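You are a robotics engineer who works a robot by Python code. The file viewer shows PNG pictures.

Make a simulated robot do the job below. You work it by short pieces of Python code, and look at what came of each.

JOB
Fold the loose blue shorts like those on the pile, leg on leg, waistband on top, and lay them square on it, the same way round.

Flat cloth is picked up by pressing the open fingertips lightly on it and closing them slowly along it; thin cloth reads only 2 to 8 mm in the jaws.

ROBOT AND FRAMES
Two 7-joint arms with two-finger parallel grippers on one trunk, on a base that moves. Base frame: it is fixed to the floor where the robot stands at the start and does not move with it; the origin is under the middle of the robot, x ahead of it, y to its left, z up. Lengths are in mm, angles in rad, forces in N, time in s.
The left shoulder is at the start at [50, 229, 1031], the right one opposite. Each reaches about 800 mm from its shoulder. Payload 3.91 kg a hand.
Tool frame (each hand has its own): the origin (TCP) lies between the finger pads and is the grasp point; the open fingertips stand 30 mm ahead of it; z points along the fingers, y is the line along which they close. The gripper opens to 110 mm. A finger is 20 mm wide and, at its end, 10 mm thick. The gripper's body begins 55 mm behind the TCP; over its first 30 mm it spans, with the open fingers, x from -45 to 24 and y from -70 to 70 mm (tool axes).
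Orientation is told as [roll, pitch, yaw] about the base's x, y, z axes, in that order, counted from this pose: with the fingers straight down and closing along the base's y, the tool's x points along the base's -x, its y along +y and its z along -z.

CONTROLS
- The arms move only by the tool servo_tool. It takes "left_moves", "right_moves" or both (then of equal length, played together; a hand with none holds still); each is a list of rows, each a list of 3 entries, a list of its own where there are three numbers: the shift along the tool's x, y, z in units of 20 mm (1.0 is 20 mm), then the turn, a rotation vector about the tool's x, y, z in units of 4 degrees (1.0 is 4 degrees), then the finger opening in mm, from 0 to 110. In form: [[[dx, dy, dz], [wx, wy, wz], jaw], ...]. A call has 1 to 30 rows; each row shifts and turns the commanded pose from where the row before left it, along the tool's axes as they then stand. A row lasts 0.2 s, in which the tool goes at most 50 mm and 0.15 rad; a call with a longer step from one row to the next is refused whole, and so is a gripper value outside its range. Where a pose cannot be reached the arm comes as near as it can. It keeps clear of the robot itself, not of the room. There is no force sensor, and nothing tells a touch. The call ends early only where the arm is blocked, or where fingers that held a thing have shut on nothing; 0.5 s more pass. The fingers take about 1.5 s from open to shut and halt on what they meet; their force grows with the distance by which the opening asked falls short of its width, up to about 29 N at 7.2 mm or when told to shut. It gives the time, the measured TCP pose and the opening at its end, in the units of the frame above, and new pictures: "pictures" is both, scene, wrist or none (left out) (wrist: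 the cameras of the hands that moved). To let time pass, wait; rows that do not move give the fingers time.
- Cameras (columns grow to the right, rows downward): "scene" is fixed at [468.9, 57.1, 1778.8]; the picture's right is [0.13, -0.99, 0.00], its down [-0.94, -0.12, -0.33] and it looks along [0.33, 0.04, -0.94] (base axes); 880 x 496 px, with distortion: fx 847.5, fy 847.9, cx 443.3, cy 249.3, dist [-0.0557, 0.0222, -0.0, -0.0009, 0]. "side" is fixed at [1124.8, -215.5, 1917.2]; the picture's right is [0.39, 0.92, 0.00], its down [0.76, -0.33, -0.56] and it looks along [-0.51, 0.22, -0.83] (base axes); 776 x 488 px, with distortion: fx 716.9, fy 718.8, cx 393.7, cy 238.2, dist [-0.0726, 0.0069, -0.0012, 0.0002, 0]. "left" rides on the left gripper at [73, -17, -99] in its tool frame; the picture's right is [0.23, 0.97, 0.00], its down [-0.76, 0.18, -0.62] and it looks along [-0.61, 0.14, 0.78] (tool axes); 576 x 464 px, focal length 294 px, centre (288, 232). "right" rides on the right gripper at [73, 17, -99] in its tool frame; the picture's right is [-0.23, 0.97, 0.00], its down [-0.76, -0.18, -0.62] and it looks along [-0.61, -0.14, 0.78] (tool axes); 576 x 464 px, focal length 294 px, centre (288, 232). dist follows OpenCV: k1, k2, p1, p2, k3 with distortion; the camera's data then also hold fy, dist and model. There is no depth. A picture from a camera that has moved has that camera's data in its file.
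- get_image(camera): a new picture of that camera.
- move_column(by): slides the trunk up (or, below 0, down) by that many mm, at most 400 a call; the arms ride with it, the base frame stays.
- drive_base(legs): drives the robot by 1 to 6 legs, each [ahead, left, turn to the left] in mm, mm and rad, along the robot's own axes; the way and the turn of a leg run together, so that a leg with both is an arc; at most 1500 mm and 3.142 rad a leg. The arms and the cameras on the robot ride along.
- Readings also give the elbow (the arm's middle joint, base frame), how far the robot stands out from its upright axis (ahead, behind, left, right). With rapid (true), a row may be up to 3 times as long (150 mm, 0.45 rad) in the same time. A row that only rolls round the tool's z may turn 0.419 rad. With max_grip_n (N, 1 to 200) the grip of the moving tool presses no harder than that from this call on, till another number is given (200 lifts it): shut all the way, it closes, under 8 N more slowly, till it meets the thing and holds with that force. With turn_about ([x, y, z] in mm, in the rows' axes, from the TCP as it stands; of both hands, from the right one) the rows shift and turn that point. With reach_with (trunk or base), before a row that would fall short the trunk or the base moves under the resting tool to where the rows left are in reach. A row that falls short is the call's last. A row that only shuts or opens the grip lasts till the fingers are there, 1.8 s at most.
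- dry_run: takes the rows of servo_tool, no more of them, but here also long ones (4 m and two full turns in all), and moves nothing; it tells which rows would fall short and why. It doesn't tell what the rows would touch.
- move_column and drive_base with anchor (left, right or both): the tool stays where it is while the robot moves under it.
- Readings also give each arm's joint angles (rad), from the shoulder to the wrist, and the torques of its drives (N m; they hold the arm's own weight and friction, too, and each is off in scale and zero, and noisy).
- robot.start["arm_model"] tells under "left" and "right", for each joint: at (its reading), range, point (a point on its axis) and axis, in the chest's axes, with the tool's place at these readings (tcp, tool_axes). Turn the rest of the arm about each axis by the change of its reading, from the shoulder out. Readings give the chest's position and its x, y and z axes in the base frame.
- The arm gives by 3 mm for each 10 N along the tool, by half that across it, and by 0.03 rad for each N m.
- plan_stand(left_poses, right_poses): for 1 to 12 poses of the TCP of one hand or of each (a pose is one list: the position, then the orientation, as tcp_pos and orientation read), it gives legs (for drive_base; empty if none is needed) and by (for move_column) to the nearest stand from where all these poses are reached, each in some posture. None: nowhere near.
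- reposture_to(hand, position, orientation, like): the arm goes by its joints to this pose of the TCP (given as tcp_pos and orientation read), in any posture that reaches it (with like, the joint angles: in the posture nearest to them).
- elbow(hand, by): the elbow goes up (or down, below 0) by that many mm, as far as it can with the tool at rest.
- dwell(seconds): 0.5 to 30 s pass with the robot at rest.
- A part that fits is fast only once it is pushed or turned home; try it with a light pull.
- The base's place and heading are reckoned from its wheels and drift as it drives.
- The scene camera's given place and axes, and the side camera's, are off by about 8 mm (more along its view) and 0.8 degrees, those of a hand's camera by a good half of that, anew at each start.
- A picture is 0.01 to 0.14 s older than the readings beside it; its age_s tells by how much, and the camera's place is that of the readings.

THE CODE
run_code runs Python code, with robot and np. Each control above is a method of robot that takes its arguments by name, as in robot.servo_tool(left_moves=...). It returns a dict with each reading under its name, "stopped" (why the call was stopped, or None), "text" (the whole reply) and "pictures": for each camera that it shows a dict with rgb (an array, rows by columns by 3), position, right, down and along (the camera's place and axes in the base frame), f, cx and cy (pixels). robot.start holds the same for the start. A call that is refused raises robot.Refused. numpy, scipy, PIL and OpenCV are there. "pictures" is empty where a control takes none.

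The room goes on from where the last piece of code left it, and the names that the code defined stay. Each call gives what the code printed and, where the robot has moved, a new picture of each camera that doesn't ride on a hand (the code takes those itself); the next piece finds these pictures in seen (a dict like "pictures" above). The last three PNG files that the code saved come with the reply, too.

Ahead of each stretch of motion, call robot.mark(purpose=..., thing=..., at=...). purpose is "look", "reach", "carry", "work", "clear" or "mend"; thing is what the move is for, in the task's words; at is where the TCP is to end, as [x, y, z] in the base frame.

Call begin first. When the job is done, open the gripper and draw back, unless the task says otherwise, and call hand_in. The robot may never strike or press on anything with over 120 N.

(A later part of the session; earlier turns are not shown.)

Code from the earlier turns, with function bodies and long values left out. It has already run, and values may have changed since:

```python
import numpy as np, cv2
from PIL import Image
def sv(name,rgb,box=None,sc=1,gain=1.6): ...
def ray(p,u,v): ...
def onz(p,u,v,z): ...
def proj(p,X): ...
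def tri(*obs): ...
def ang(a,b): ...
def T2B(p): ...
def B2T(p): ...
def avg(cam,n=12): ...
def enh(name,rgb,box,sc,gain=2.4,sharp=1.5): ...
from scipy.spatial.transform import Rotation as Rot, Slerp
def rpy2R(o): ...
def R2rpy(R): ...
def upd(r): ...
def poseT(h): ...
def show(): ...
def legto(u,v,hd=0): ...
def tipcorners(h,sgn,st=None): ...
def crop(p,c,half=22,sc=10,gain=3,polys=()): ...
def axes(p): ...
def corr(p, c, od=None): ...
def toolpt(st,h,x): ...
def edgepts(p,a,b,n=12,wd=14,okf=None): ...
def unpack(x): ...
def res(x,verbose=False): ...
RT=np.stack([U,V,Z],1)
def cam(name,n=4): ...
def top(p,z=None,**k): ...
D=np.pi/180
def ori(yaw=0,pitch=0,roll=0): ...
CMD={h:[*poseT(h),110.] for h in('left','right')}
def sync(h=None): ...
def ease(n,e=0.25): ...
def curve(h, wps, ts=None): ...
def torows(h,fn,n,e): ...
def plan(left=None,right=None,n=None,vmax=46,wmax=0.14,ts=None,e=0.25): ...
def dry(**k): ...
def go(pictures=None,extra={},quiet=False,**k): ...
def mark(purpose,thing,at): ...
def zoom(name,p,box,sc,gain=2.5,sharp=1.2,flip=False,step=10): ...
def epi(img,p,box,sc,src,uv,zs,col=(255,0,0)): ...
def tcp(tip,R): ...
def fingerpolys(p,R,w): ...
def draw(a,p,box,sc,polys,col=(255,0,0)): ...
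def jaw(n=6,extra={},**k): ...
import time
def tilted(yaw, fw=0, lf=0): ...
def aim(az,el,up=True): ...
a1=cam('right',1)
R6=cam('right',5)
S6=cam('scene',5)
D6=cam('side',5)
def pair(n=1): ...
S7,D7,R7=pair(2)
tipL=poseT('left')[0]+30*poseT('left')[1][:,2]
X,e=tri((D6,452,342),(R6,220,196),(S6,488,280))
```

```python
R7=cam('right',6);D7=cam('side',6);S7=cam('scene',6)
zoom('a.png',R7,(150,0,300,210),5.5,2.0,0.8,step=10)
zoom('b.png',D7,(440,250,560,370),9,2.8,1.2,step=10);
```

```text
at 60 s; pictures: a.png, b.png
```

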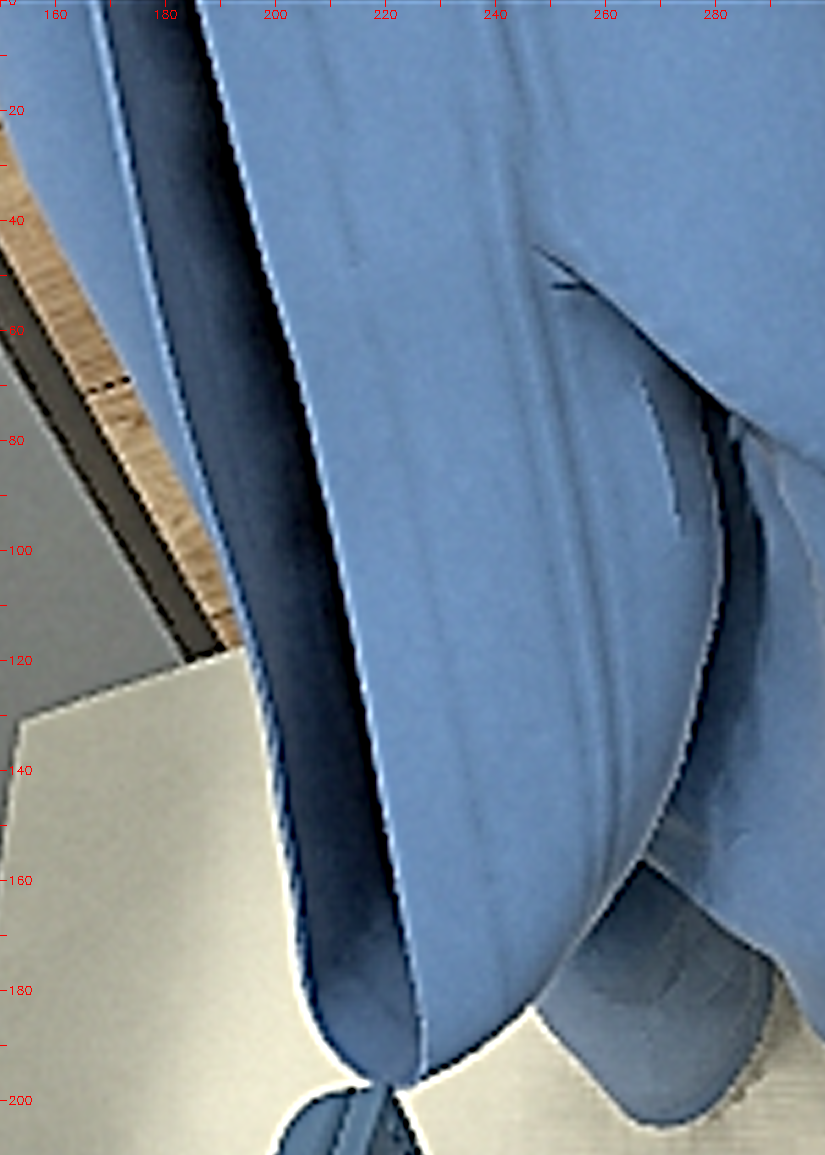

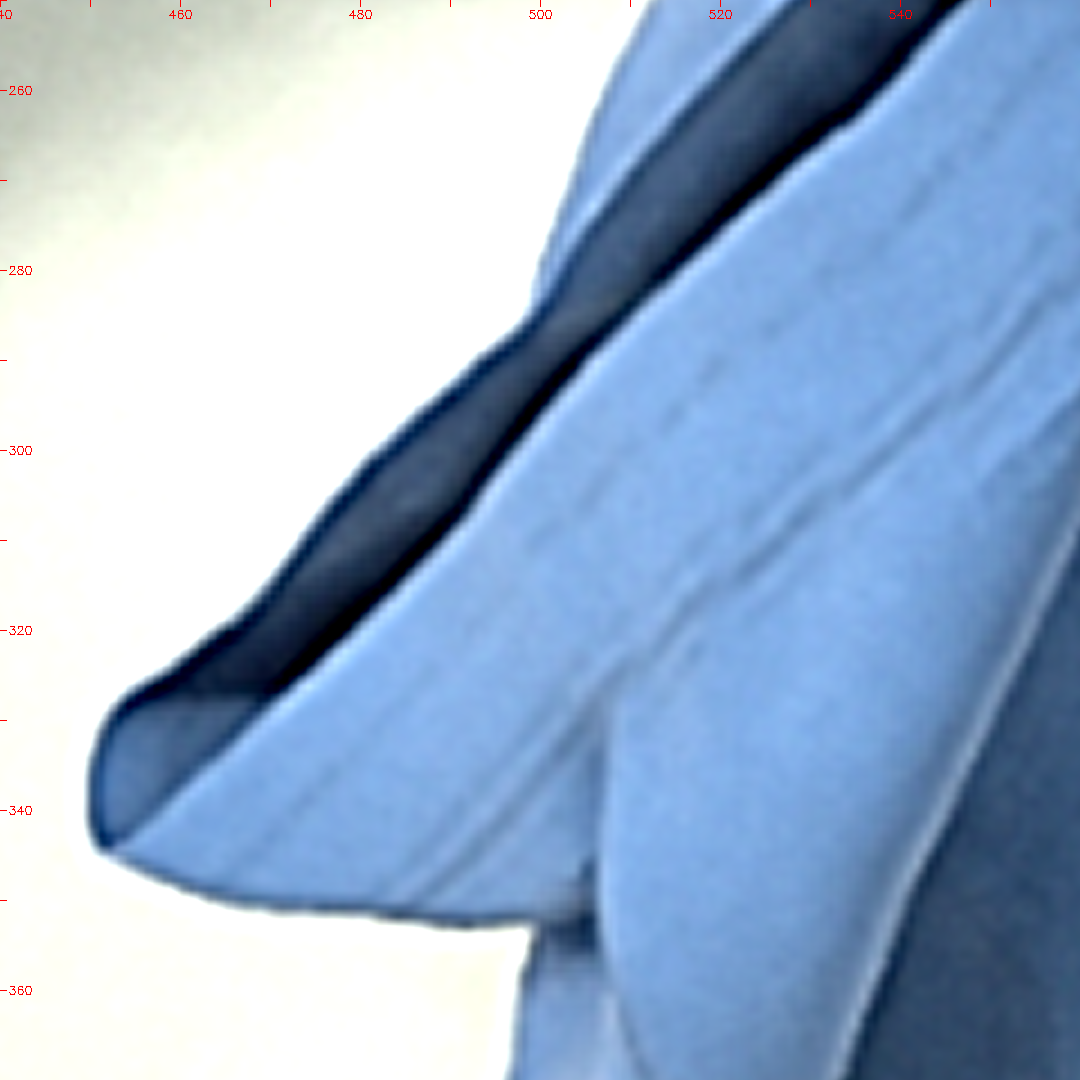

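```python
def dens(pl,n=200):
    pl=np.array(pl,float);s_=np.r_[0,np.cumsum(np.linalg.norm(np.diff(pl,axis=0),axis=1))]
    t=np.linspace(0,s_[-1],n);return np.stack([np.interp(t,s_,pl[:,0]),np.interp(t,s_,pl[:,1])],1)
def match(p1,pts,p2,pl):
    q=dens(pl);R2=[ray(p2,*x) for x in q];out=[]
    for uv in pts:
        o,r=ray(p1,*uv);d=[abs(np.dot(o2-o,np.cross(r,r2)))/np.linalg.norm(np.cross(r,r2)) for o2,r2 in R2]
        i=int(np.argmin(d));out.append(B2T(tri((p1,*uv),(p2,*q[i]))[0]));print(uv,out[-1].round(1),q[i].round(),round(d[i],1))
    return np.array(out)
farR=[(186,1),(191.5,20),(197,40),(202.5,60),(207,80),(211,100),(215.5,120),(219.5,140),(223,160),(226,180)]
farD=[(547,250),(535,263.5),(520,276),(505,290),(497,299),(491,308),(480,319),(470,328),(453,343.5)]
nearR=[(168,1),(172,20),(175.5,40),(179.5,60),(184,80),(190,100),(195.5,120),(199.5,140),(203,160),(206,180)]
nearD=[(528,250),(515,263),(505,276),(500,285),(490,293),(480,302),(467,318),(455,327),(450,335)]
farseamR=[(242,1),(245,30),(249,60),(253,80),(256,100),(259,120),(261,140)]
farseamD=[(560,280),(545,295),(520,315),(510,324),(500,336),(487,350)]
F=match(R7,farR,D7,farD);print();N=match(R7,nearR,D7,nearD);print();FS=match(R7,farseamR,D7,farseamD)
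print(tri((R7,246,44),(D7,508,327),(S7,448,181)));print(B2T(tri((R7,246,44),(D7,508,327))[0]))
```

```text
(186, 1) [ 276.6 -486.6 1108.8] [496. 300.] 0.0
(191.5, 20) [ 275.5 -488.7 1099.2] [494. 304.] 0.1
(197, 40) [ 273.6 -489.  1087.9] [491. 307.] 0.0
(202.5, 60) [ 277.4 -528.4 1088.8] [472. 326.] 0.0
(207, 80) [ 280.7 -564.6 1092. ] [453. 344.] 0.2
(211, 100) [ 277.2 -560.1 1079.7] [453. 344.] 0.7
(215.5, 120) [ 273.1 -554.6 1065. ] [453. 344.] 1.5
(219.5, 140) [ 268.2 -548.1 1047.5] [453. 344.] 2.2
(223, 160) [ 261.8 -540.1 1026.2] [453. 344.] 2.6
(226, 180) [ 253.7 -530.2  999.6] [453. 344.] 2.8

(168, 1) [ 274.7 -536.7 1121.2] [468. 317.] 0.0
(172, 20) [ 271.5 -531.3 1112.3] [469. 316.] 0.0
(175.5, 40) [ 275.1 -565.1 1112.7] [451. 334.] 0.0
(179.5, 60) [ 252.  -468.6 1073.4] [490. 293.] 0.0
(184, 80) [ 237.7 -423.5 1042. ] [503. 279.] 0.0
(190, 100) [ 237.  -437.  1028.8] [495. 289.] 0.0
(195.5, 120) [ 225.8 -410.9  995.1] [500. 285.] 0.0
(199.5, 140) [ 242.8 -497.3 1021.9] [467. 318.] 0.0
(203, 160) [ 235.7 -494.7 1000.4] [463. 321.] 0.0
(206, 180) [ 233.8 -511.4  991.1] [453. 330.] 0.0

(242, 1) [ 310.5 -494.7 1101.1] [510. 324.] 0.0
(245, 30) [ 307.  -492.3 1085.1] [507. 327.] 0.0
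(249, 60) [ 303.4 -492.  1066.4] [504. 331.] 0.1
(253, 80) [ 301.8 -496.9 1054.3] [499. 337.] 0.0
(256, 100) [ 299.2 -499.9 1040.6] [495. 341.] 0.0
(259, 120) [ 296.5 -503.5 1025.8] [490. 346.] 0.0
(261, 140) [ 292.4 -502.5 1006.8] [487. 350.] 0.1
(array([ 793.3,   88.3, 1073.5]), [2.5, 1.6, 3.9])
[ 304.71623659 -486.91639875 1075.1       ]
at 60 s; pictures: none, as the robot has not moved
```

```python
S7=cam('scene',6);zoom('a.png',S7,(380,110,500,290),6,3.4,1.2,step=10)
nearS=[(388,120),(408,150),(420,167),(434,190),(440,198),(455,220),(467,243),(474,262),(480,282)]
N=match(R7,nearR,S7,nearS)
Bp=np.array([304.,-489,1074])
o,r_=ray(R7,200,50);o=B2T(o);r_=r_@RT
for t in range(180,260,10):
    X=o+t*r_;print(t,X.round(),round(np.linalg.norm(X-Bp)),proj(D7,T2B(X)).round(),proj(S7,T2B(X)).round())
```

```text
(168, 1) [ 264.4 -476.5 1109.9] [442. 201.] 0.0
(172, 20) [ 262.  -479.8 1100.6] [447. 208.] 0.1
(175.5, 40) [ 258.9 -483.6 1090.4] [451. 215.] 0.1
(179.5, 60) [ 255.9 -487.3 1079.4] [456. 222.] 0.2
(184, 80) [ 252.9 -490.4 1067.3] [460. 229.] 0.2
(190, 100) [ 250.9 -493.7 1053.9] [463. 236.] 0.1
(195.5, 120) [ 248.1 -497.3 1039.5] [467. 244.] 0.2
(199.5, 140) [ 243.7 -500.3 1023.7] [471. 253.] 0.1
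(203, 160) [ 238.4 -503.6 1006.5] [475. 264.] 0.1
(206, 180) [ 232.2 -506.7  987.4] [478. 276.] 0.0
180 [ 282. -555. 1103.] 76 [[460. 336.]] [[527. 172.]]
190 [ 281. -546. 1100.] 67 [[464. 332.]] [[517. 176.]]
200 [ 280. -537. 1097.] 58 [[469. 328.]] [[506. 181.]]
210 [ 278. -527. 1094.] 50 [[473. 324.]] [[496. 185.]]
220 [ 277. -518. 1091.] 43 [[478. 321.]] [[486. 190.]]
230 [ 276. -508. 1088.] 37 [[482. 317.]] [[475. 194.]]
240 [ 274. -499. 1085.] 33 [[486. 313.]] [[465. 199.]]
250 [ 273. -489. 1082.] 32 [[490. 309.]] [[455. 203.]]
at 60 s; pictures: a.png
```

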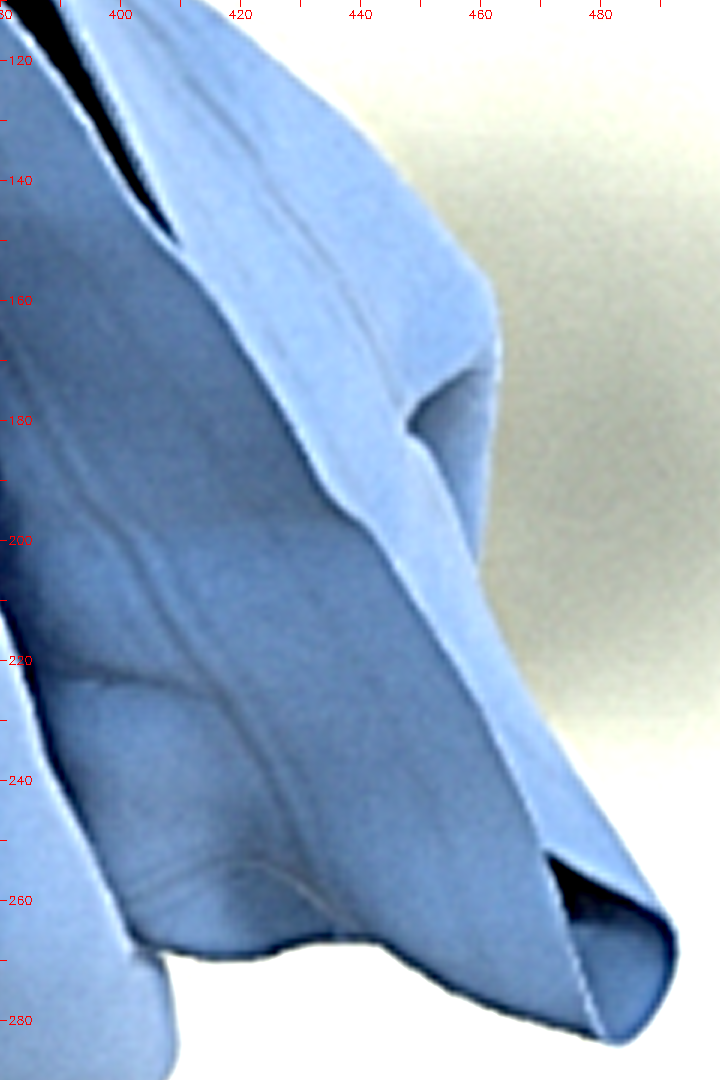

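```python
zoom('a.png',S7,(300,70,450,210),7,3.2,1.2,step=10)
zoom('b.png',D7,(490,170,620,300),8,2.8,1.2,step=10)
L7=cam('left',4);zoom('c.png',L7,(100,0,500,300),2.8,2.2,1,step=20);
```

```text
at 60 s; pictures: a.png, b.png, c.png
```

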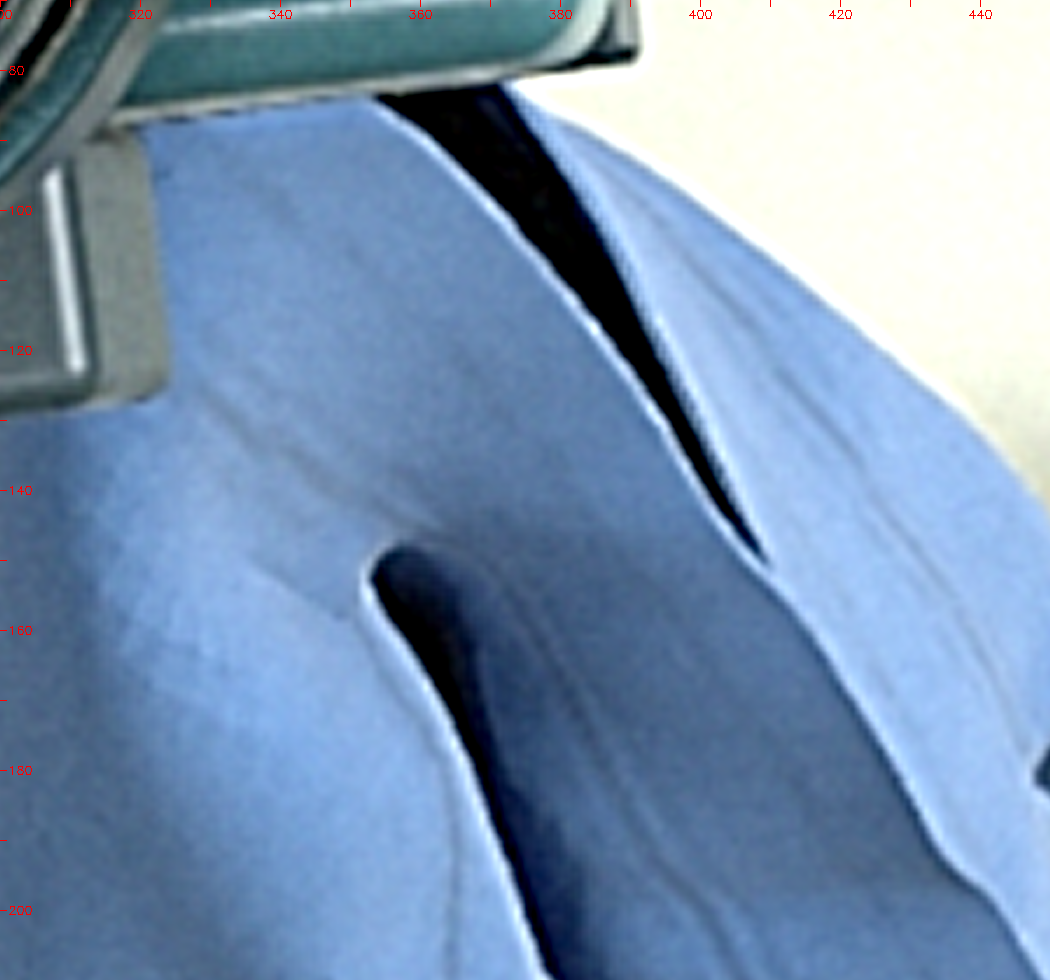

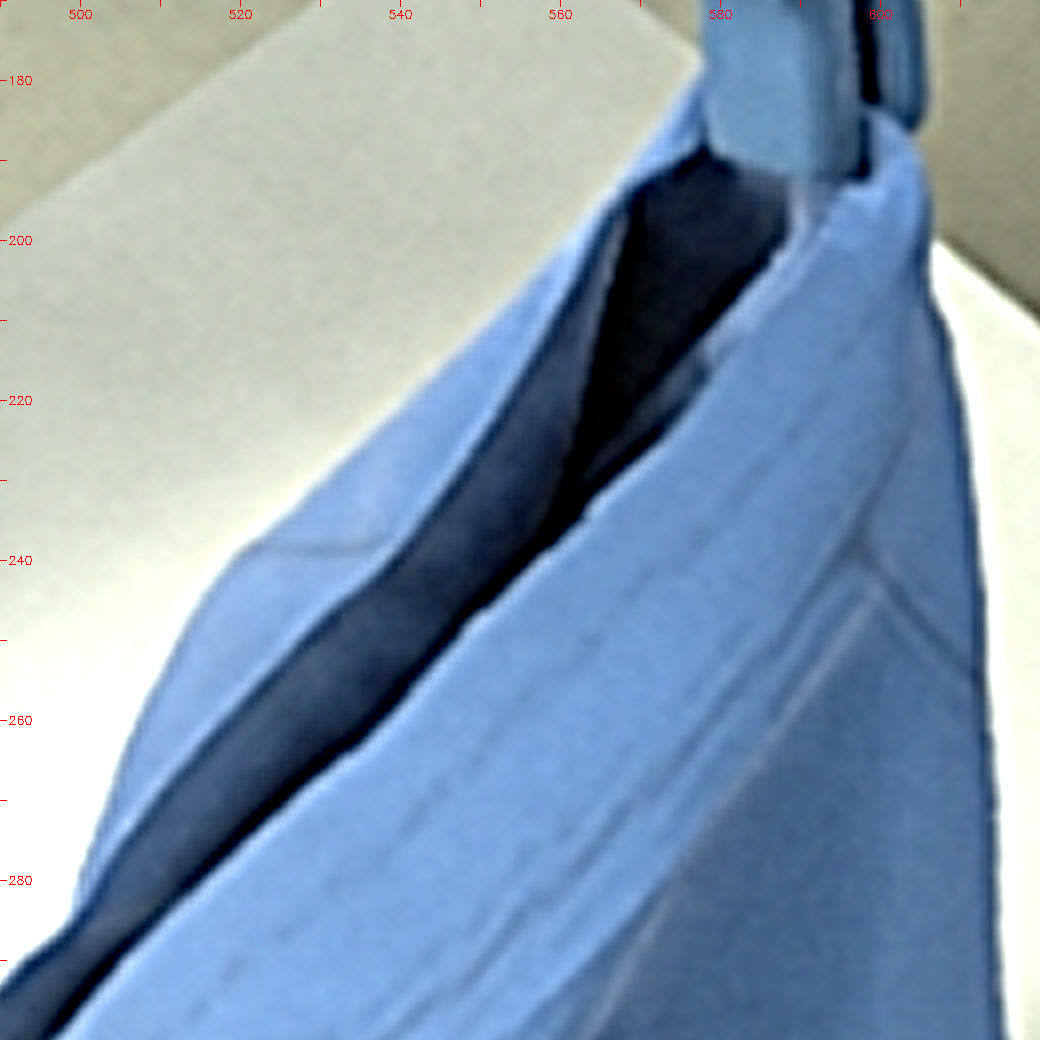

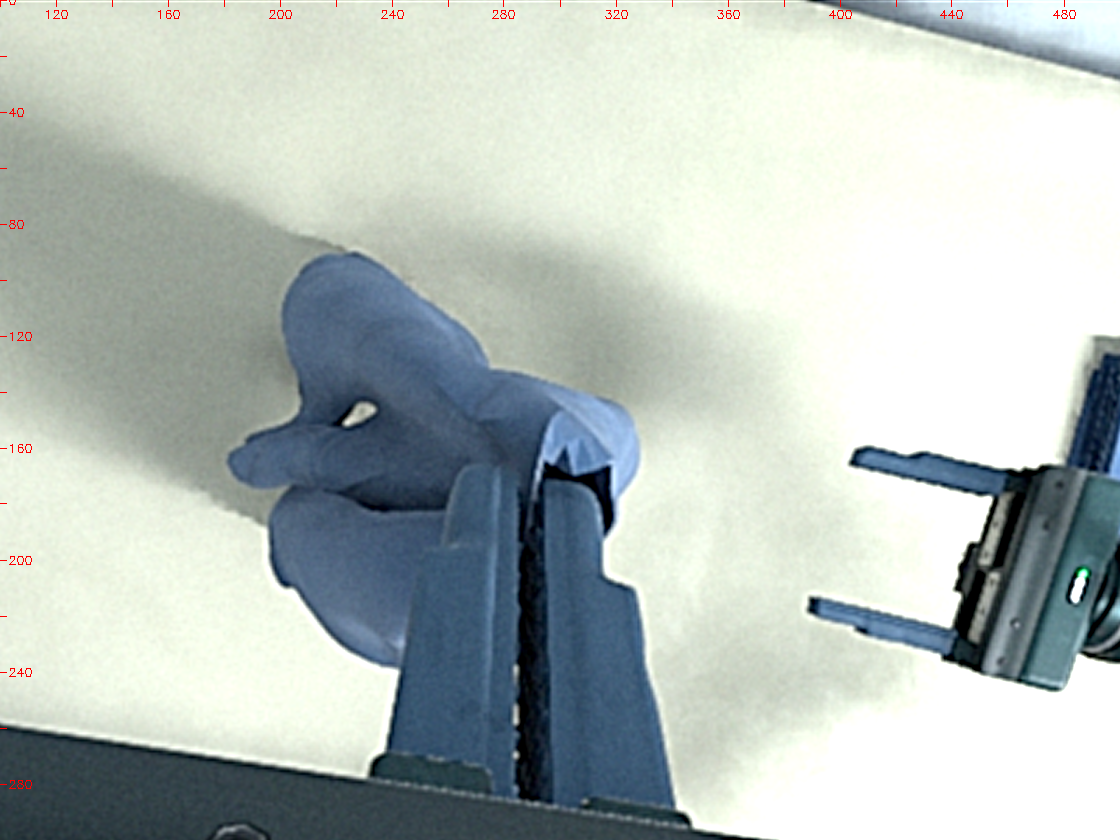

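```python
nearS=[(355,85),(362,91),(370,99),(378,108),(386,118),(394,130),(402,143),(409,151),(420,167),(434,190)]
nearD=[(578,188),(568,194),(562,205),(556,214),(549,226),(540,238),(531,246),(520,257),(510,268),(500,284),(490,293)]
farS=[(372,83),(378,91),(384,100),(390,112),(396,124),(403,138),(409,150),(420,167),(434,190)]
farD=[(592,198),(582,210),(574,223),(562,235),(548,248),(536,262),(522,274),(505,290),(497,299)]
print('near');N=match(S7,nearS,D7,nearD);print('far');F=match(S7,farS,D7,farD)
print('seamA');SA=match(D7,[(522,239),(530,239),(539,237)],S7,[(335,149),(352,159),(359,172),(364,190),(365,220),(362,250)])
for z in(1220,1200,1180,1160): print(B2T(onz(S7,362,146,z)).round())
```

```text
near
(355, 85) [ 289.4 -420.3 1275.9] [564. 202.] 0.3
(362, 91) [ 289.2 -424.3 1266.9] [560. 209.] 0.3
(370, 99) [ 288.7 -428.8 1255.6] [555. 216.] 0.2
(378, 108) [ 288.2 -433.4 1242.4] [550. 225.] 0.2
(386, 118) [ 286.7 -438.2 1229. ] [544. 233.] 0.3
(394, 130) [ 284.  -443.  1213.9] [537. 240.] 0.0
(402, 143) [ 279.7 -447.6 1199.3] [530. 247.] 0.0
(409, 151) [ 277.2 -452.3 1189. ] [525. 252.] 0.1
(420, 167) [ 272.5 -459.7 1167.6] [515. 263.] 0.1
(434, 190) [ 267.5 -469.9 1129.7] [502. 280.] 0.1
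far
(372, 83) [ 307.9 -432.3 1244.8] [563. 234.] 0.1
(378, 91) [ 305.6 -435.6 1236.5] [559. 238.] 0.3
(384, 100) [ 303.1 -439.3 1226.3] [553. 243.] 0.3
(390, 112) [ 299.7 -442.3 1213.8] [547. 249.] 0.3
(396, 124) [ 296.9 -445.7 1198.8] [541. 256.] 0.2
(403, 138) [ 293.3 -450.  1181.1] [534. 263.] 0.1
(409, 150) [ 289.  -453.6 1167.1] [528. 269.] 0.0
(420, 167) [ 283.1 -461.1 1145.1] [518. 278.] 0.2
(434, 190) [ 274.9 -470.9 1113.3] [504. 291.] 0.3
seamA
(522, 239) [ 240.3 -406.9 1132.2] [364. 231.] 0.0
(530, 239) [ 254.7 -411.3 1152.8] [364. 205.] 0.1
(539, 237) [ 267.2 -412.3 1172.7] [361. 180.] 0.1
[ 272. -418. 1220.]
[ 282. -417. 1200.]
[ 293. -417. 1180.]
[ 303. -417. 1160.]
at 60 s; pictures: none, as the robot has not moved
```

```python
def frame(z,xh):
    z=np.array(z,float);z/=np.linalg.norm(z);x=np.array(xh,float);x-=z*(x@z);x/=np.linalg.norm(x);return np.stack([x,np.cross(z,x),z],1)
RA=frame((0.03,0.93,-0.37),(0.15,0.33,0.93));EA=np.array([283.5,-444.5,1209.])
W=28
tipA=EA+RA[:,1]*(3-W/2)
pre=tcp(tipA-32*RA[:,2],RA)
w=[((285,-590,1180),None,45),(pre,RA,W)]
w[0]=(w[0][0],Slerp([0,1],Rot.from_matrix([CMD['right'][1],RA]))(0.6).as_matrix(),45)
dry(right=w+[(tcp(tipA+24*RA[:,2],RA),RA,W)])
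mark('reach','waistband of the shorts at the side seam',tcp(tipA+24*RA[:,2],RA))
go(right=w,n=9)
R8=cam('right',6);S8=cam('scene',4);D8=cam('side',4)
box=np.array((160,20,420,260));a=zoom(None,R8,box,4.5,1.8,0.8)
draw(a,R8,box,4.5,fingerpolys(tcp(tipA,RA),RA,W))
for P_,c in((N,(255,255,0)),(F,(0,255,0))):
    for q in proj(R8,T2B(P_)): cv2.circle(a,tuple(int(v) for v in (q-box[:2])*4.5),3,c,-1)
Image.fromarray(a).save('a.png')
zoom('b.png',S8,(300,50,520,210),5,3.2,1.2,step=10);
```

```text
rows 9
every row is in reach
rows 9
left [ 291.4 -397.2 1328.6] rpyT [0.11 0.5  3.09] w 2.6 q [ 2.4   0.66 -1.66  1.65  1.91 -1.55 -2.19] elb [  61. -131. 1379.]
right [ 271.3 -501.9 1233.8] rpyT [-0.33  1.17 -1.96] w 27.1 q [ 2.22  0.6  -2.04  1.81  0.03  0.53 -1.1 ] elb [  97. -924. 1346.]
t 62.2 base [-165.2 -531. ] -0.006 chest z 1191.4 stopped None
right err [ 0.5 -0.8  0.5] tq [10.46, -0.52, 6.14, -1.6, 0.33, -0.27, -0.07]
at 63 s; pictures: scene, side, a.png, b.png
```

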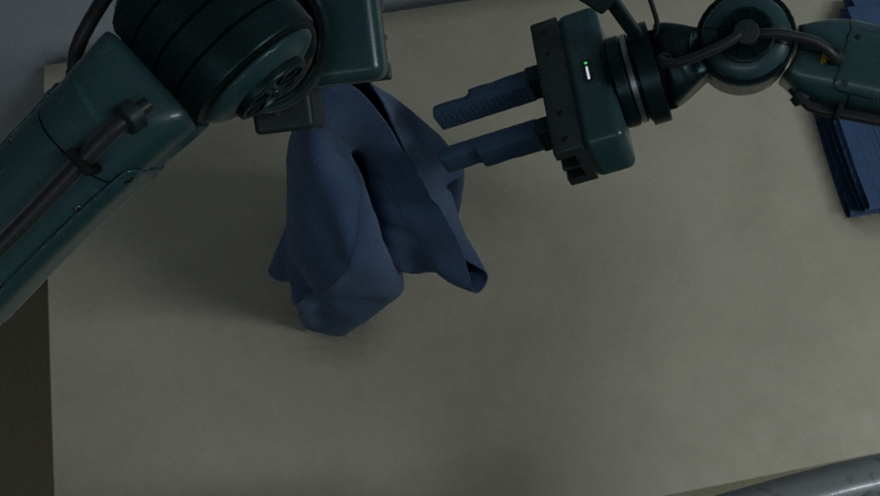

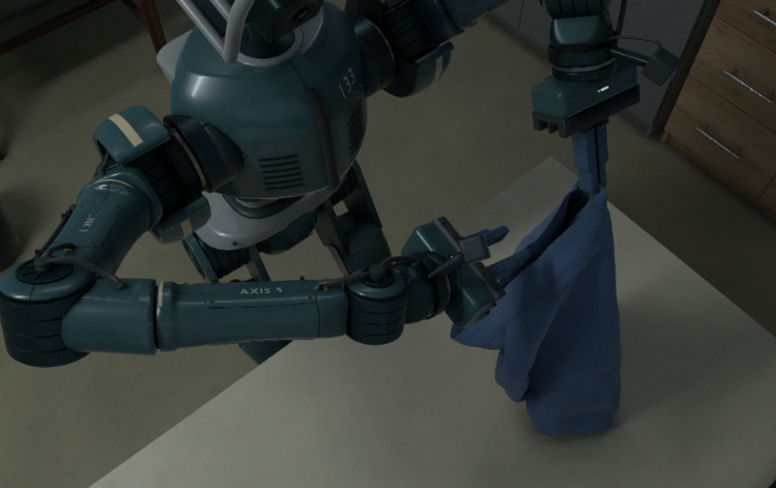

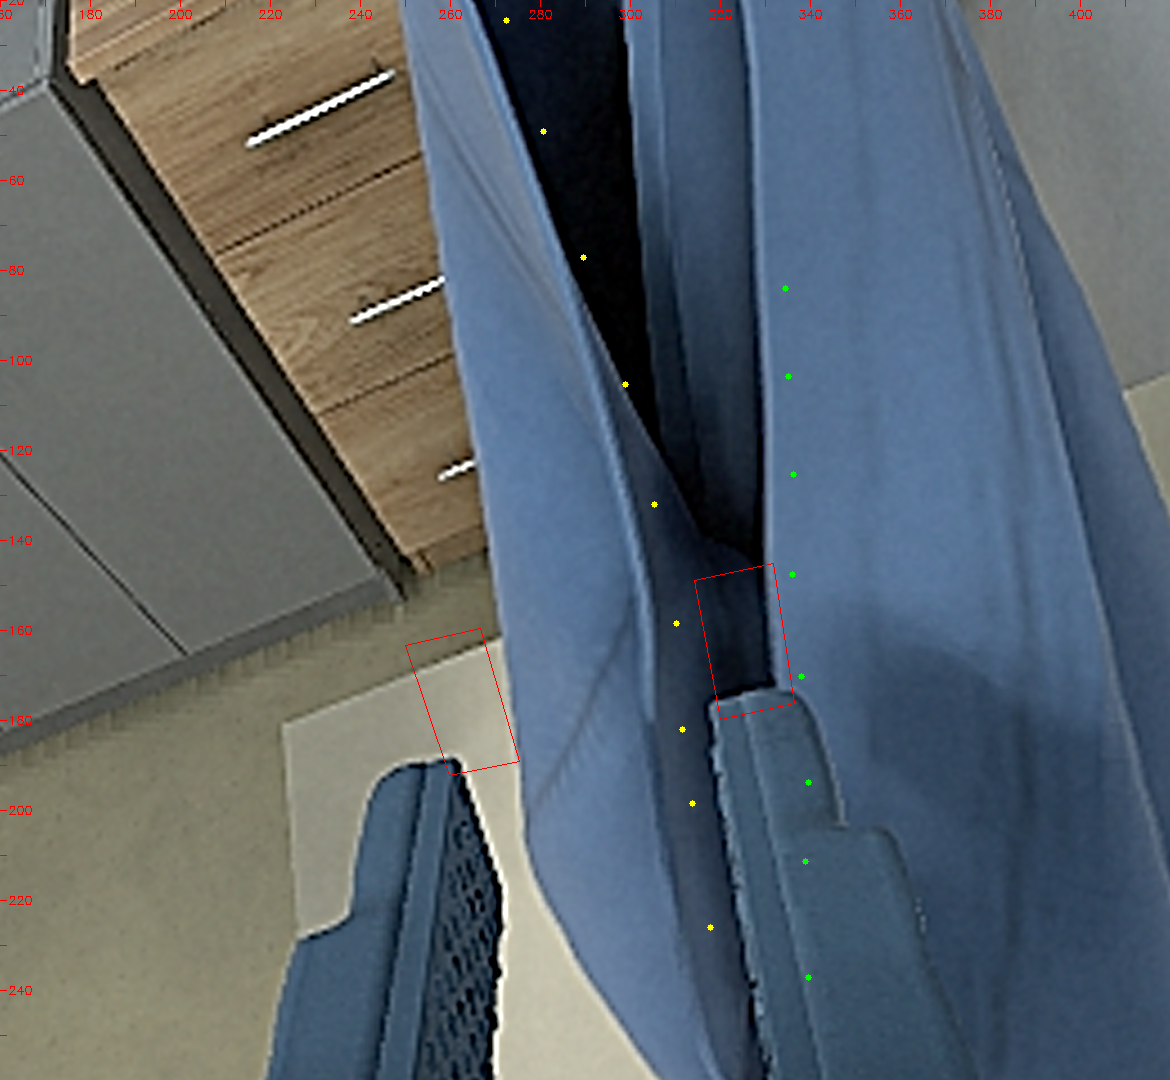

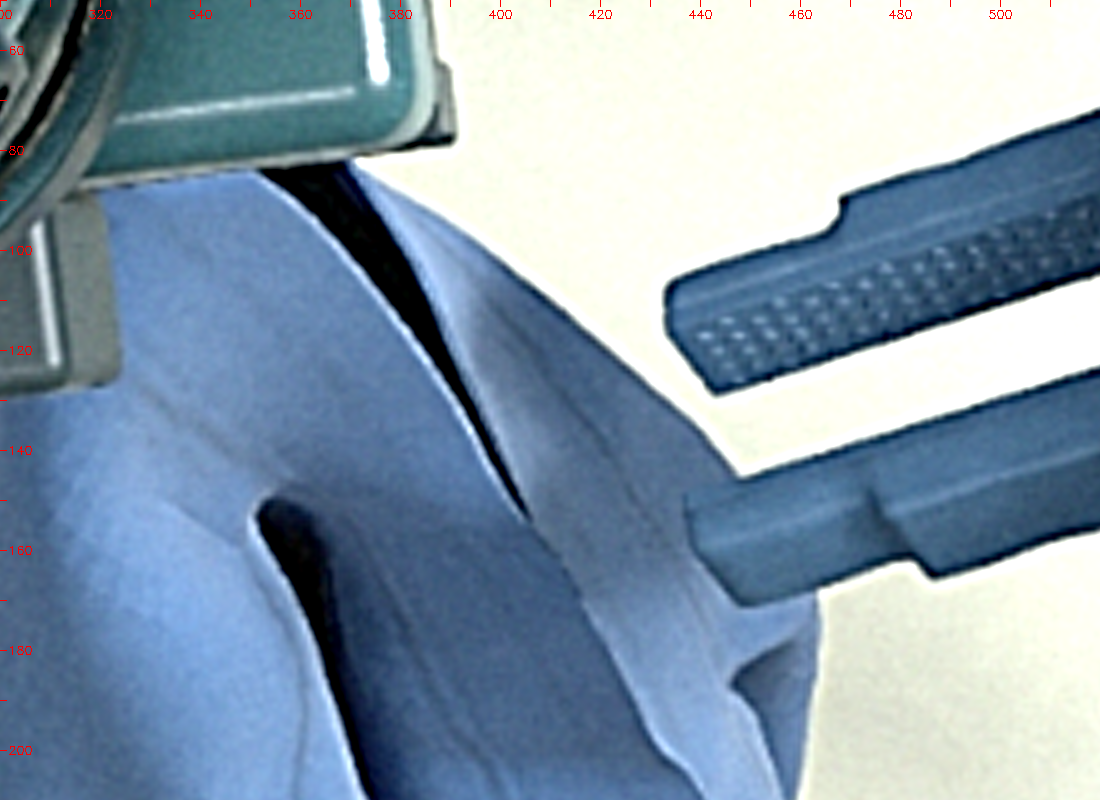

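```python
def edges(p,row):
    g=cv2.GaussianBlur(p['rgb'].astype(np.float32).mean(2),(0,0),0.8)[row-3:row+4].mean(0);d=np.gradient(g)
    return 285+int(d[285:318].argmin()),315+int(d[315:345].argmax())
for i in range(14):
    p=cam('right',1);print(edges(p,160),end=' ');time.sleep(0.1)
```

```text
(304, 330) (304, 330) (304, 330) (304, 330) (304, 330) (304, 330) (304, 330) (304, 330) (304, 330) (304, 330) (304, 330) (304, 330) (304, 330) (304, 330)
at 63 s; pictures: none, as the robot has not moved
```

```python
tipA2=tipA-4.2*RA[:,1]-2*RA[:,0]
go(right=[(tcp(tipA2-14*RA[:,2],RA),),(tcp(tipA2+24*RA[:,2],RA),)],n=6,ts=[1,2.6])
R8=cam('right',3);S8=cam('scene',3)
zoom('a.png',R8,(180,60,400,280),4,1.8,0.8)
zoom('b.png',S8,(300,50,520,210),5,3.2,1.2,step=10);
```

```text
rows 6
left [ 291.4 -397.2 1328.7] rpyT [0.11 0.5  3.09] w 2.6 q [ 2.4   0.65 -1.66  1.64  1.91 -1.55 -2.19] elb [  60. -132. 1379.]
right [ 268.6 -449.8 1211.1] rpyT [-0.34  1.17 -1.97] w 27.1 q [ 2.16  0.46 -2.02  1.78  0.08  0.41 -1.14] elb [ 122. -885. 1343.]
t 64.4 base [-165.2 -531. ] -0.006 chest z 1190.7 stopped None
right err [ 0.6 -0.3 -0.2] tq [10.47, 0.39, 6.51, -1.61, 0.19, -0.26, -0.09]
at 65 s; pictures: scene, side, a.png, b.png
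```

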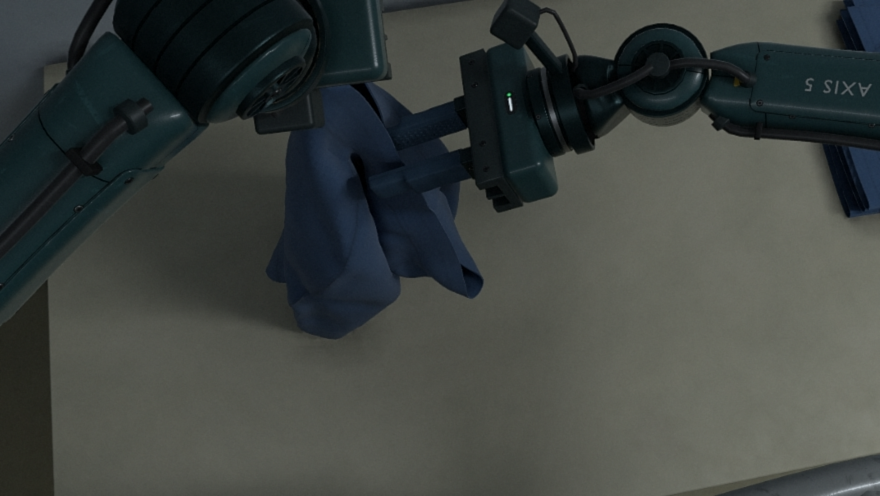

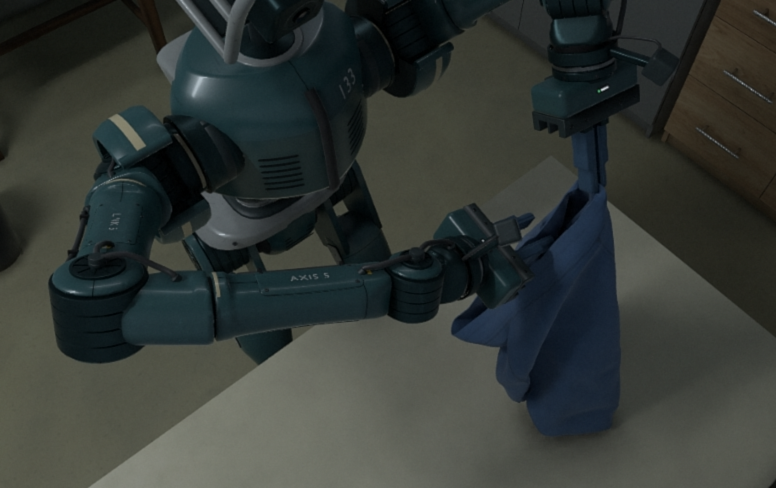

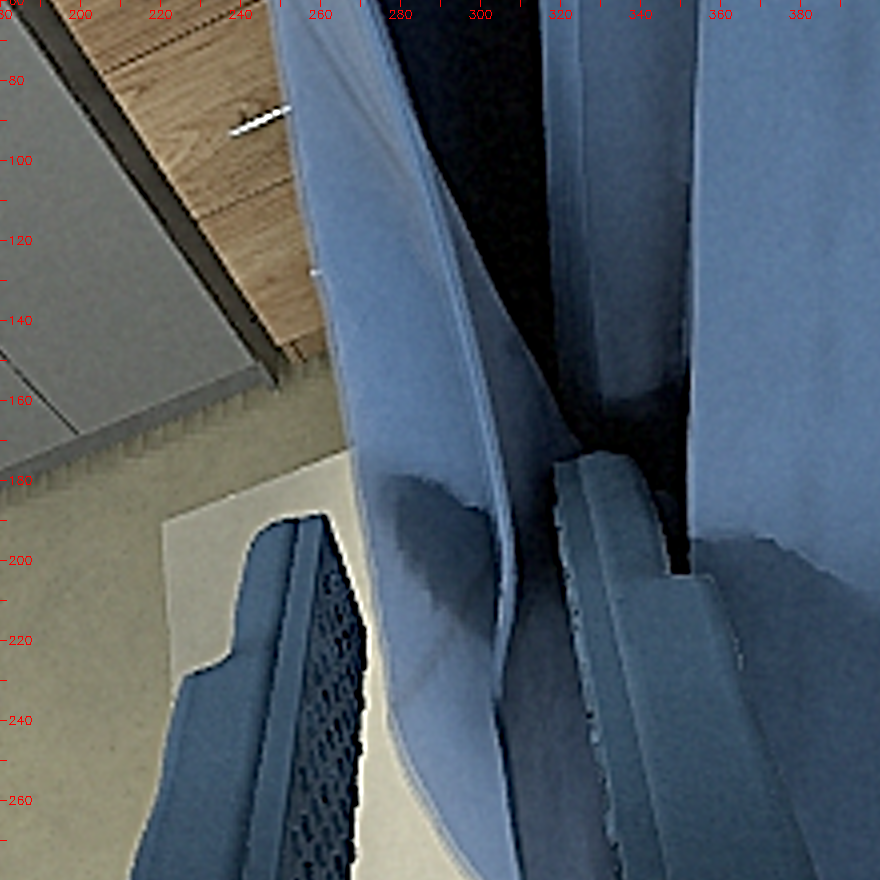

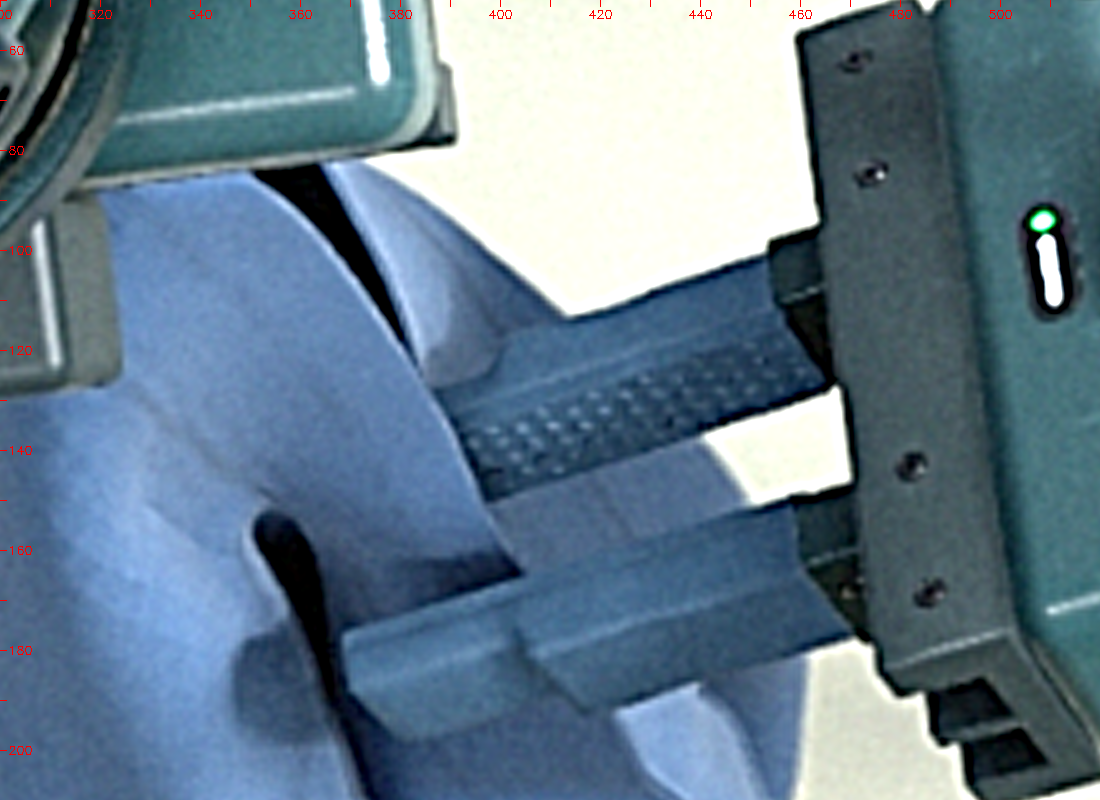

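```python
go(right=[(CMD['right'][0]+7*RA[:,1]+3*RA[:,2],None,0)],n=5,e=0.01)
R8=cam('right',3);zoom('a.png',R8,(180,60,400,280),3,1.8,0.8)
def aimy(az,el):
    # fingers along az/el, tool +y below
    R=aim(az,el);return R@Rot.from_rotvec([0,0,np.pi/2]).as_matrix()
RB=aimy(-10,-45);print(RB.round(2))
Rs=Slerp([0,1],Rot.from_matrix([CMD['right'][1],RB]));print(Rs(0.5).as_matrix().round(2))
wr=[(tcp((300,-450,1225),Rs(0.12).as_matrix()),Rs(0.12).as_matrix()),(tcp((390,-520,1310),Rs(0.6).as_matrix()),Rs(0.6).as_matrix()),(tcp((450,-560,1320),RB),RB)]
RLp=aim(-20,-25)
wl=[(CMD['left'][0]+[-15,45,30],None,40),((255,-290,1290),aim(-15,-40),60),((250,-330,1170),RLp,60)]
dry(left=wl,right=wr,ts=[0.2,0.62,1],wmax=0.13)
```

```text
rows 5
left [ 291.4 -397.1 1328.6] rpyT [0.11 0.5  3.09] w 2.6 q [ 2.4   0.65 -1.66  1.64  1.91 -1.55 -2.19] elb [  60. -132. 1379.]
right [ 274.9 -448.5 1209.7] rpyT [-0.34  1.17 -1.97] w 2.0 q [ 2.15  0.45 -2.01  1.75  0.08  0.42 -1.14] elb [ 125. -882. 1341.]
t 68.7 base [-165.2 -531. ] -0.006 chest z 1190.7 stopped None
right err [-0.1 -1.2  0.4] tq [10.65, -0.24, 6.46, -1.95, 0.25, -0.16, -0.08]
[[-0.17 -0.7   0.7 ]
 [-0.98  0.12 -0.12]
 [ 0.   -0.71 -0.71]]
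[[ 0.61  0.19  0.77]
 [-0.54 -0.61  0.58]
 [ 0.58 -0.77 -0.27]]
rows 31
Traceback (most recent call last):
  File "code39", line 12, in <module>
    dry(left=wl,right=wr,ts=[0.2,0.62,1],wmax=0.13)
    ~~~^^^^^^^^^^^^^^^^^^^^^^^^^^^^^^^^^^^^^^^^^^^^
  File "code13", line 37, in dry
    print(robot.dry_run(**{h+'_moves':o[0] for h,o in out.items()})['text'])
          ~~~~~~~~~~~~~^^^^^^^^^^^^^^^^^^^^^^^^^^^^^^^^^^^^^^^^^^^^
Refused: the rows must be a list of 1 to 30 entries
at 69 s; pictures: scene, side, a.png
```

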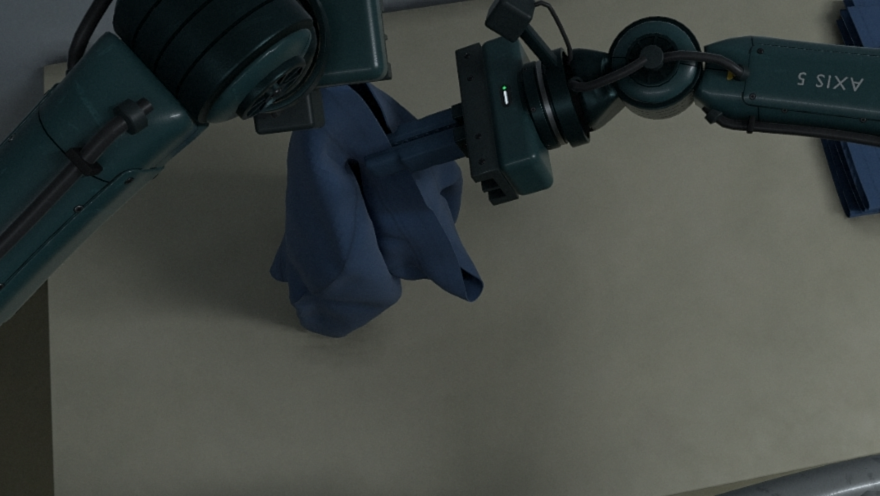

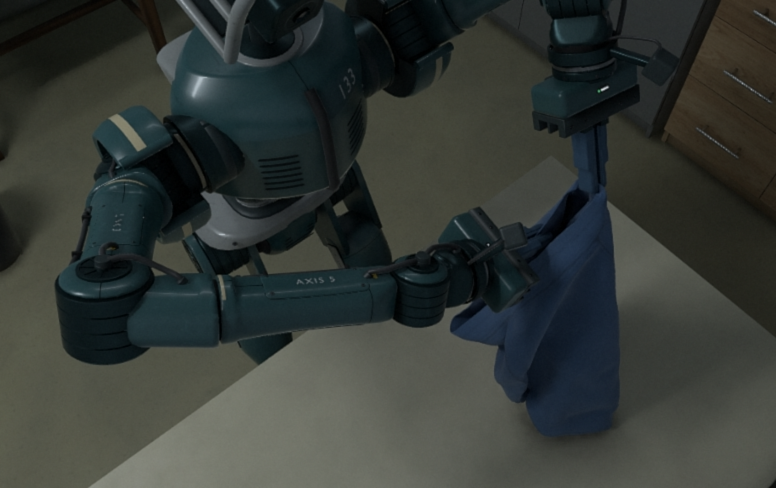

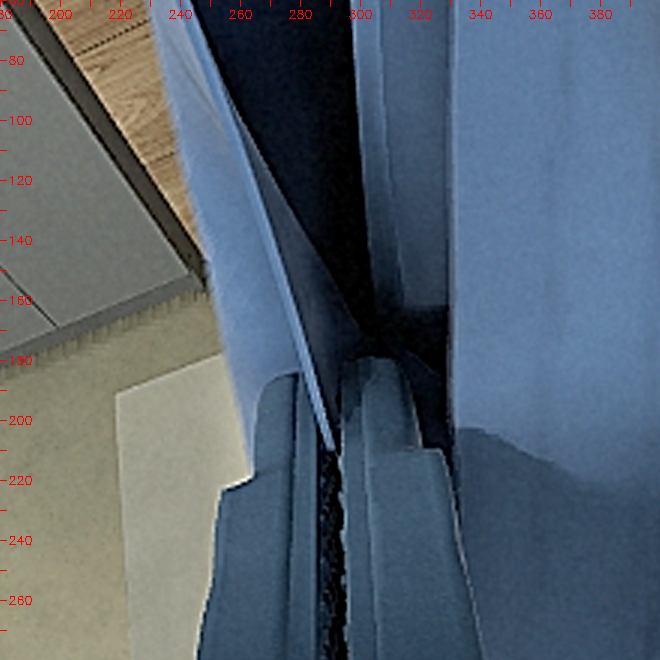

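```python
wr=[(tcp((305,-455,1235),Rs(0.15).as_matrix()),Rs(0.15).as_matrix()),(tcp((390,-520,1310),Rs(0.6).as_matrix()),Rs(0.6).as_matrix()),(tcp((450,-560,1320),RB),RB)]
wl=[(CMD['left'][0]+[-15,55,25],None,45),((255,-290,1290),aim(-15,-45),60),((250,-330,1170),RLp,60)]
dry(left=wl,right=wr,ts=[0.17,0.61,1],wmax=0.135,e=0.15)
```

```text
rows 24
left hand would fall short: row 23, 24 (row 23: joint 4 at its end (1 is at the shoulder); short by 11.0 mm and 0.017 rad; the last pose is in reach with the trunk moved by -50.0 mm; with reach_with the robot looks for a place from which the rows are in reach)
at 69 s; pictures: scene, side
```

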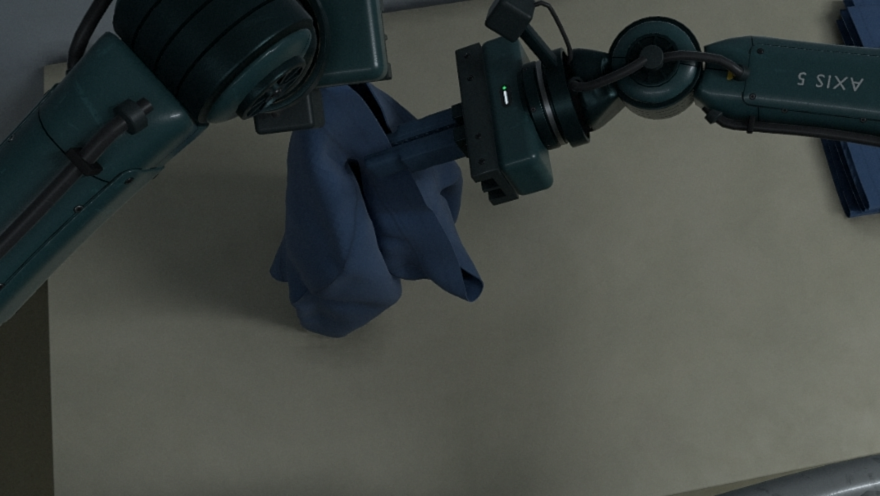

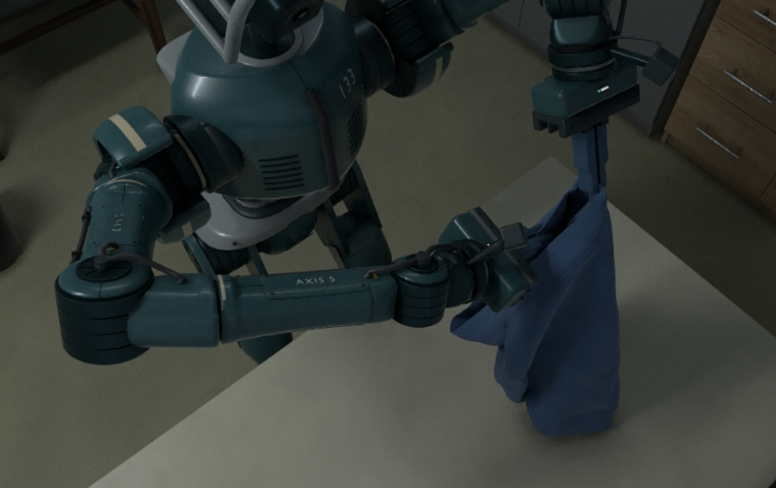

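```python
def dryl(left=None,right=None):
    kw={}
    for h,w in(('left',left),('right',right)):
        if w is None: continue
        p,R,j=CMD[h];rows=[]
        for x in w:
            x=list(x)+[None]*(3-len(x));p2=np.array(x[0],float) if x[0] is not None else p;R2=x[1] if x[1] is not None else R
            rows.append([[float(v) for v in R.T@(p2-p)/20],[float(v) for v in Rot.from_matrix(R.T@R2).as_rotvec()/(4*D)],float(j)]);p,R=p2,R2
        kw[h+'_moves']=rows
    print(robot.dry_run(**kw)['text'])
RLp=aim(-20,-30)
wl=[(CMD['left'][0]+[-15,55,25],None,45),((275,-310,1290),aim(-15,-45),60),((285,-385,1170),RLp,60)]
dry(left=wl,right=wr,ts=[0.17,0.61,1],wmax=0.135,e=0.15)
RLg=aim(-20,-10);RRv=aimy(0,-70)
dryl(left=wl+[((290,-520,1000),RLg),((350,-545,975),RLg),((200,-600,1150),aim(-20,-60)),((120,-680,1290),tilted(180,0,-25))],right=wr+[(None,),(None,),((470,-610,1320),aimy(-5,-55)),((470,-680,1290),RRv)])
```

```text
rows 24
every row is in reach
every row is in reach
at 69 s; pictures: scene, side
```

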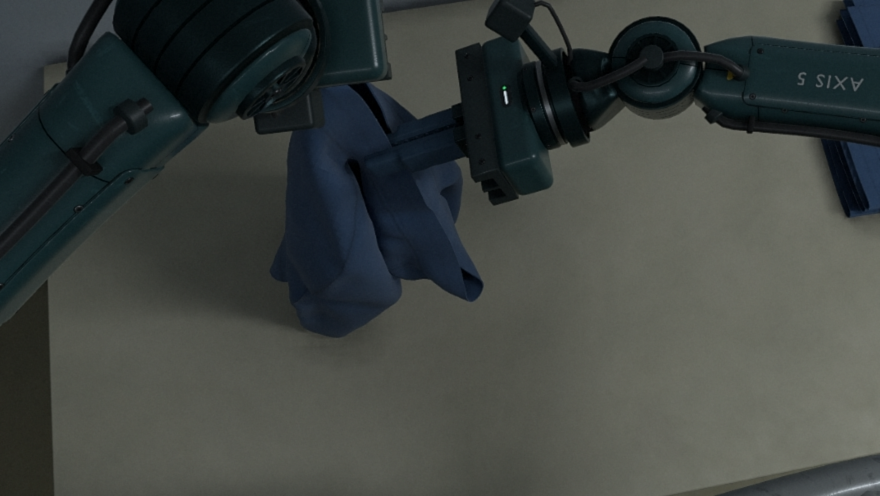

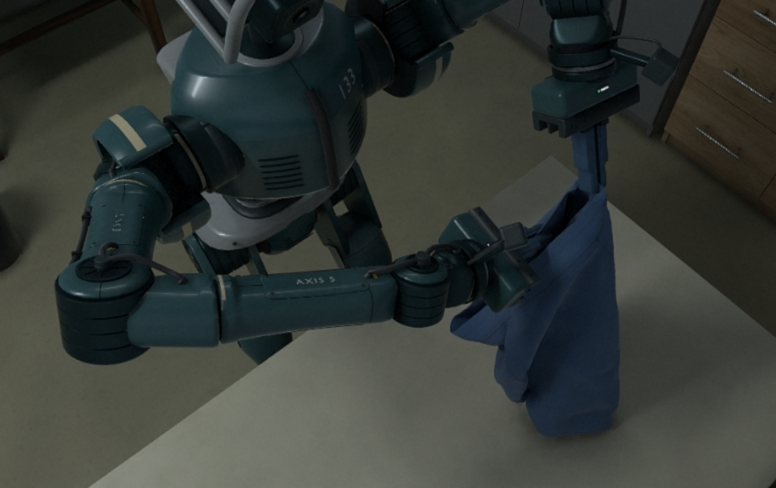

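```python
mark('work','hang the shorts from the side seam of the waistband',wr[-1][0])
jaw(2,left=22)
wl[0]=(CMD['left'][0]+[-15,55,25],None,45)
go(left=wl,right=wr,ts=[0.17,0.61,1],wmax=0.135,e=0.15)
upd(robot.dwell(seconds=2))
L9=cam('left',2);S9=cam('scene',2);D9=cam('side',2)
zoom('a.png',L9,(0,0,576,320),2,1.8,0.8,step=20)
zoom('b.png',S9,(330,0,700,300),3,3.2,1.5,step=20)
zoom('c.png',D9,(380,200,700,488),3.2,2.8,1.5,step=20);
```

```text
left w 21.8 err [-0.4 -0.8 -0.3] [10.98, -0.75, 4.62, -3.74, -0.21, 0.42, -0.04] None
rows 24
left [ 285.7 -385.9 1169.4] rpyT [-0.01  1.05  2.78] w 57.8 q [ 2.08  1.06 -1.81  2.4   0.91 -1.03 -1.87] elb [  35.  -44. 1270.]
right [ 429.4 -556.5 1341.8] rpyT [-0.79 -0.    1.4 ] w 2.0 q [ 2.43  0.   -2.07  1.01  1.84 -1.29 -0.5 ] elb [  92. -747. 1419.]
t 75.7 base [-165.2 -531. ] -0.006 chest z 1191.0 stopped None
left err [ 0.7 -0.9 -0.6] tq [9.14, -1.53, 4.92, -2.57, -0.35, 0.38, -0.02]
right err [ 0.3 -0.1  0.6] tq [12.88, 3.49, 3.19, -3.93, -1.11, 0.56, 0.03]
at 78 s; pictures: scene, side, a.png, b.png, c.png
```

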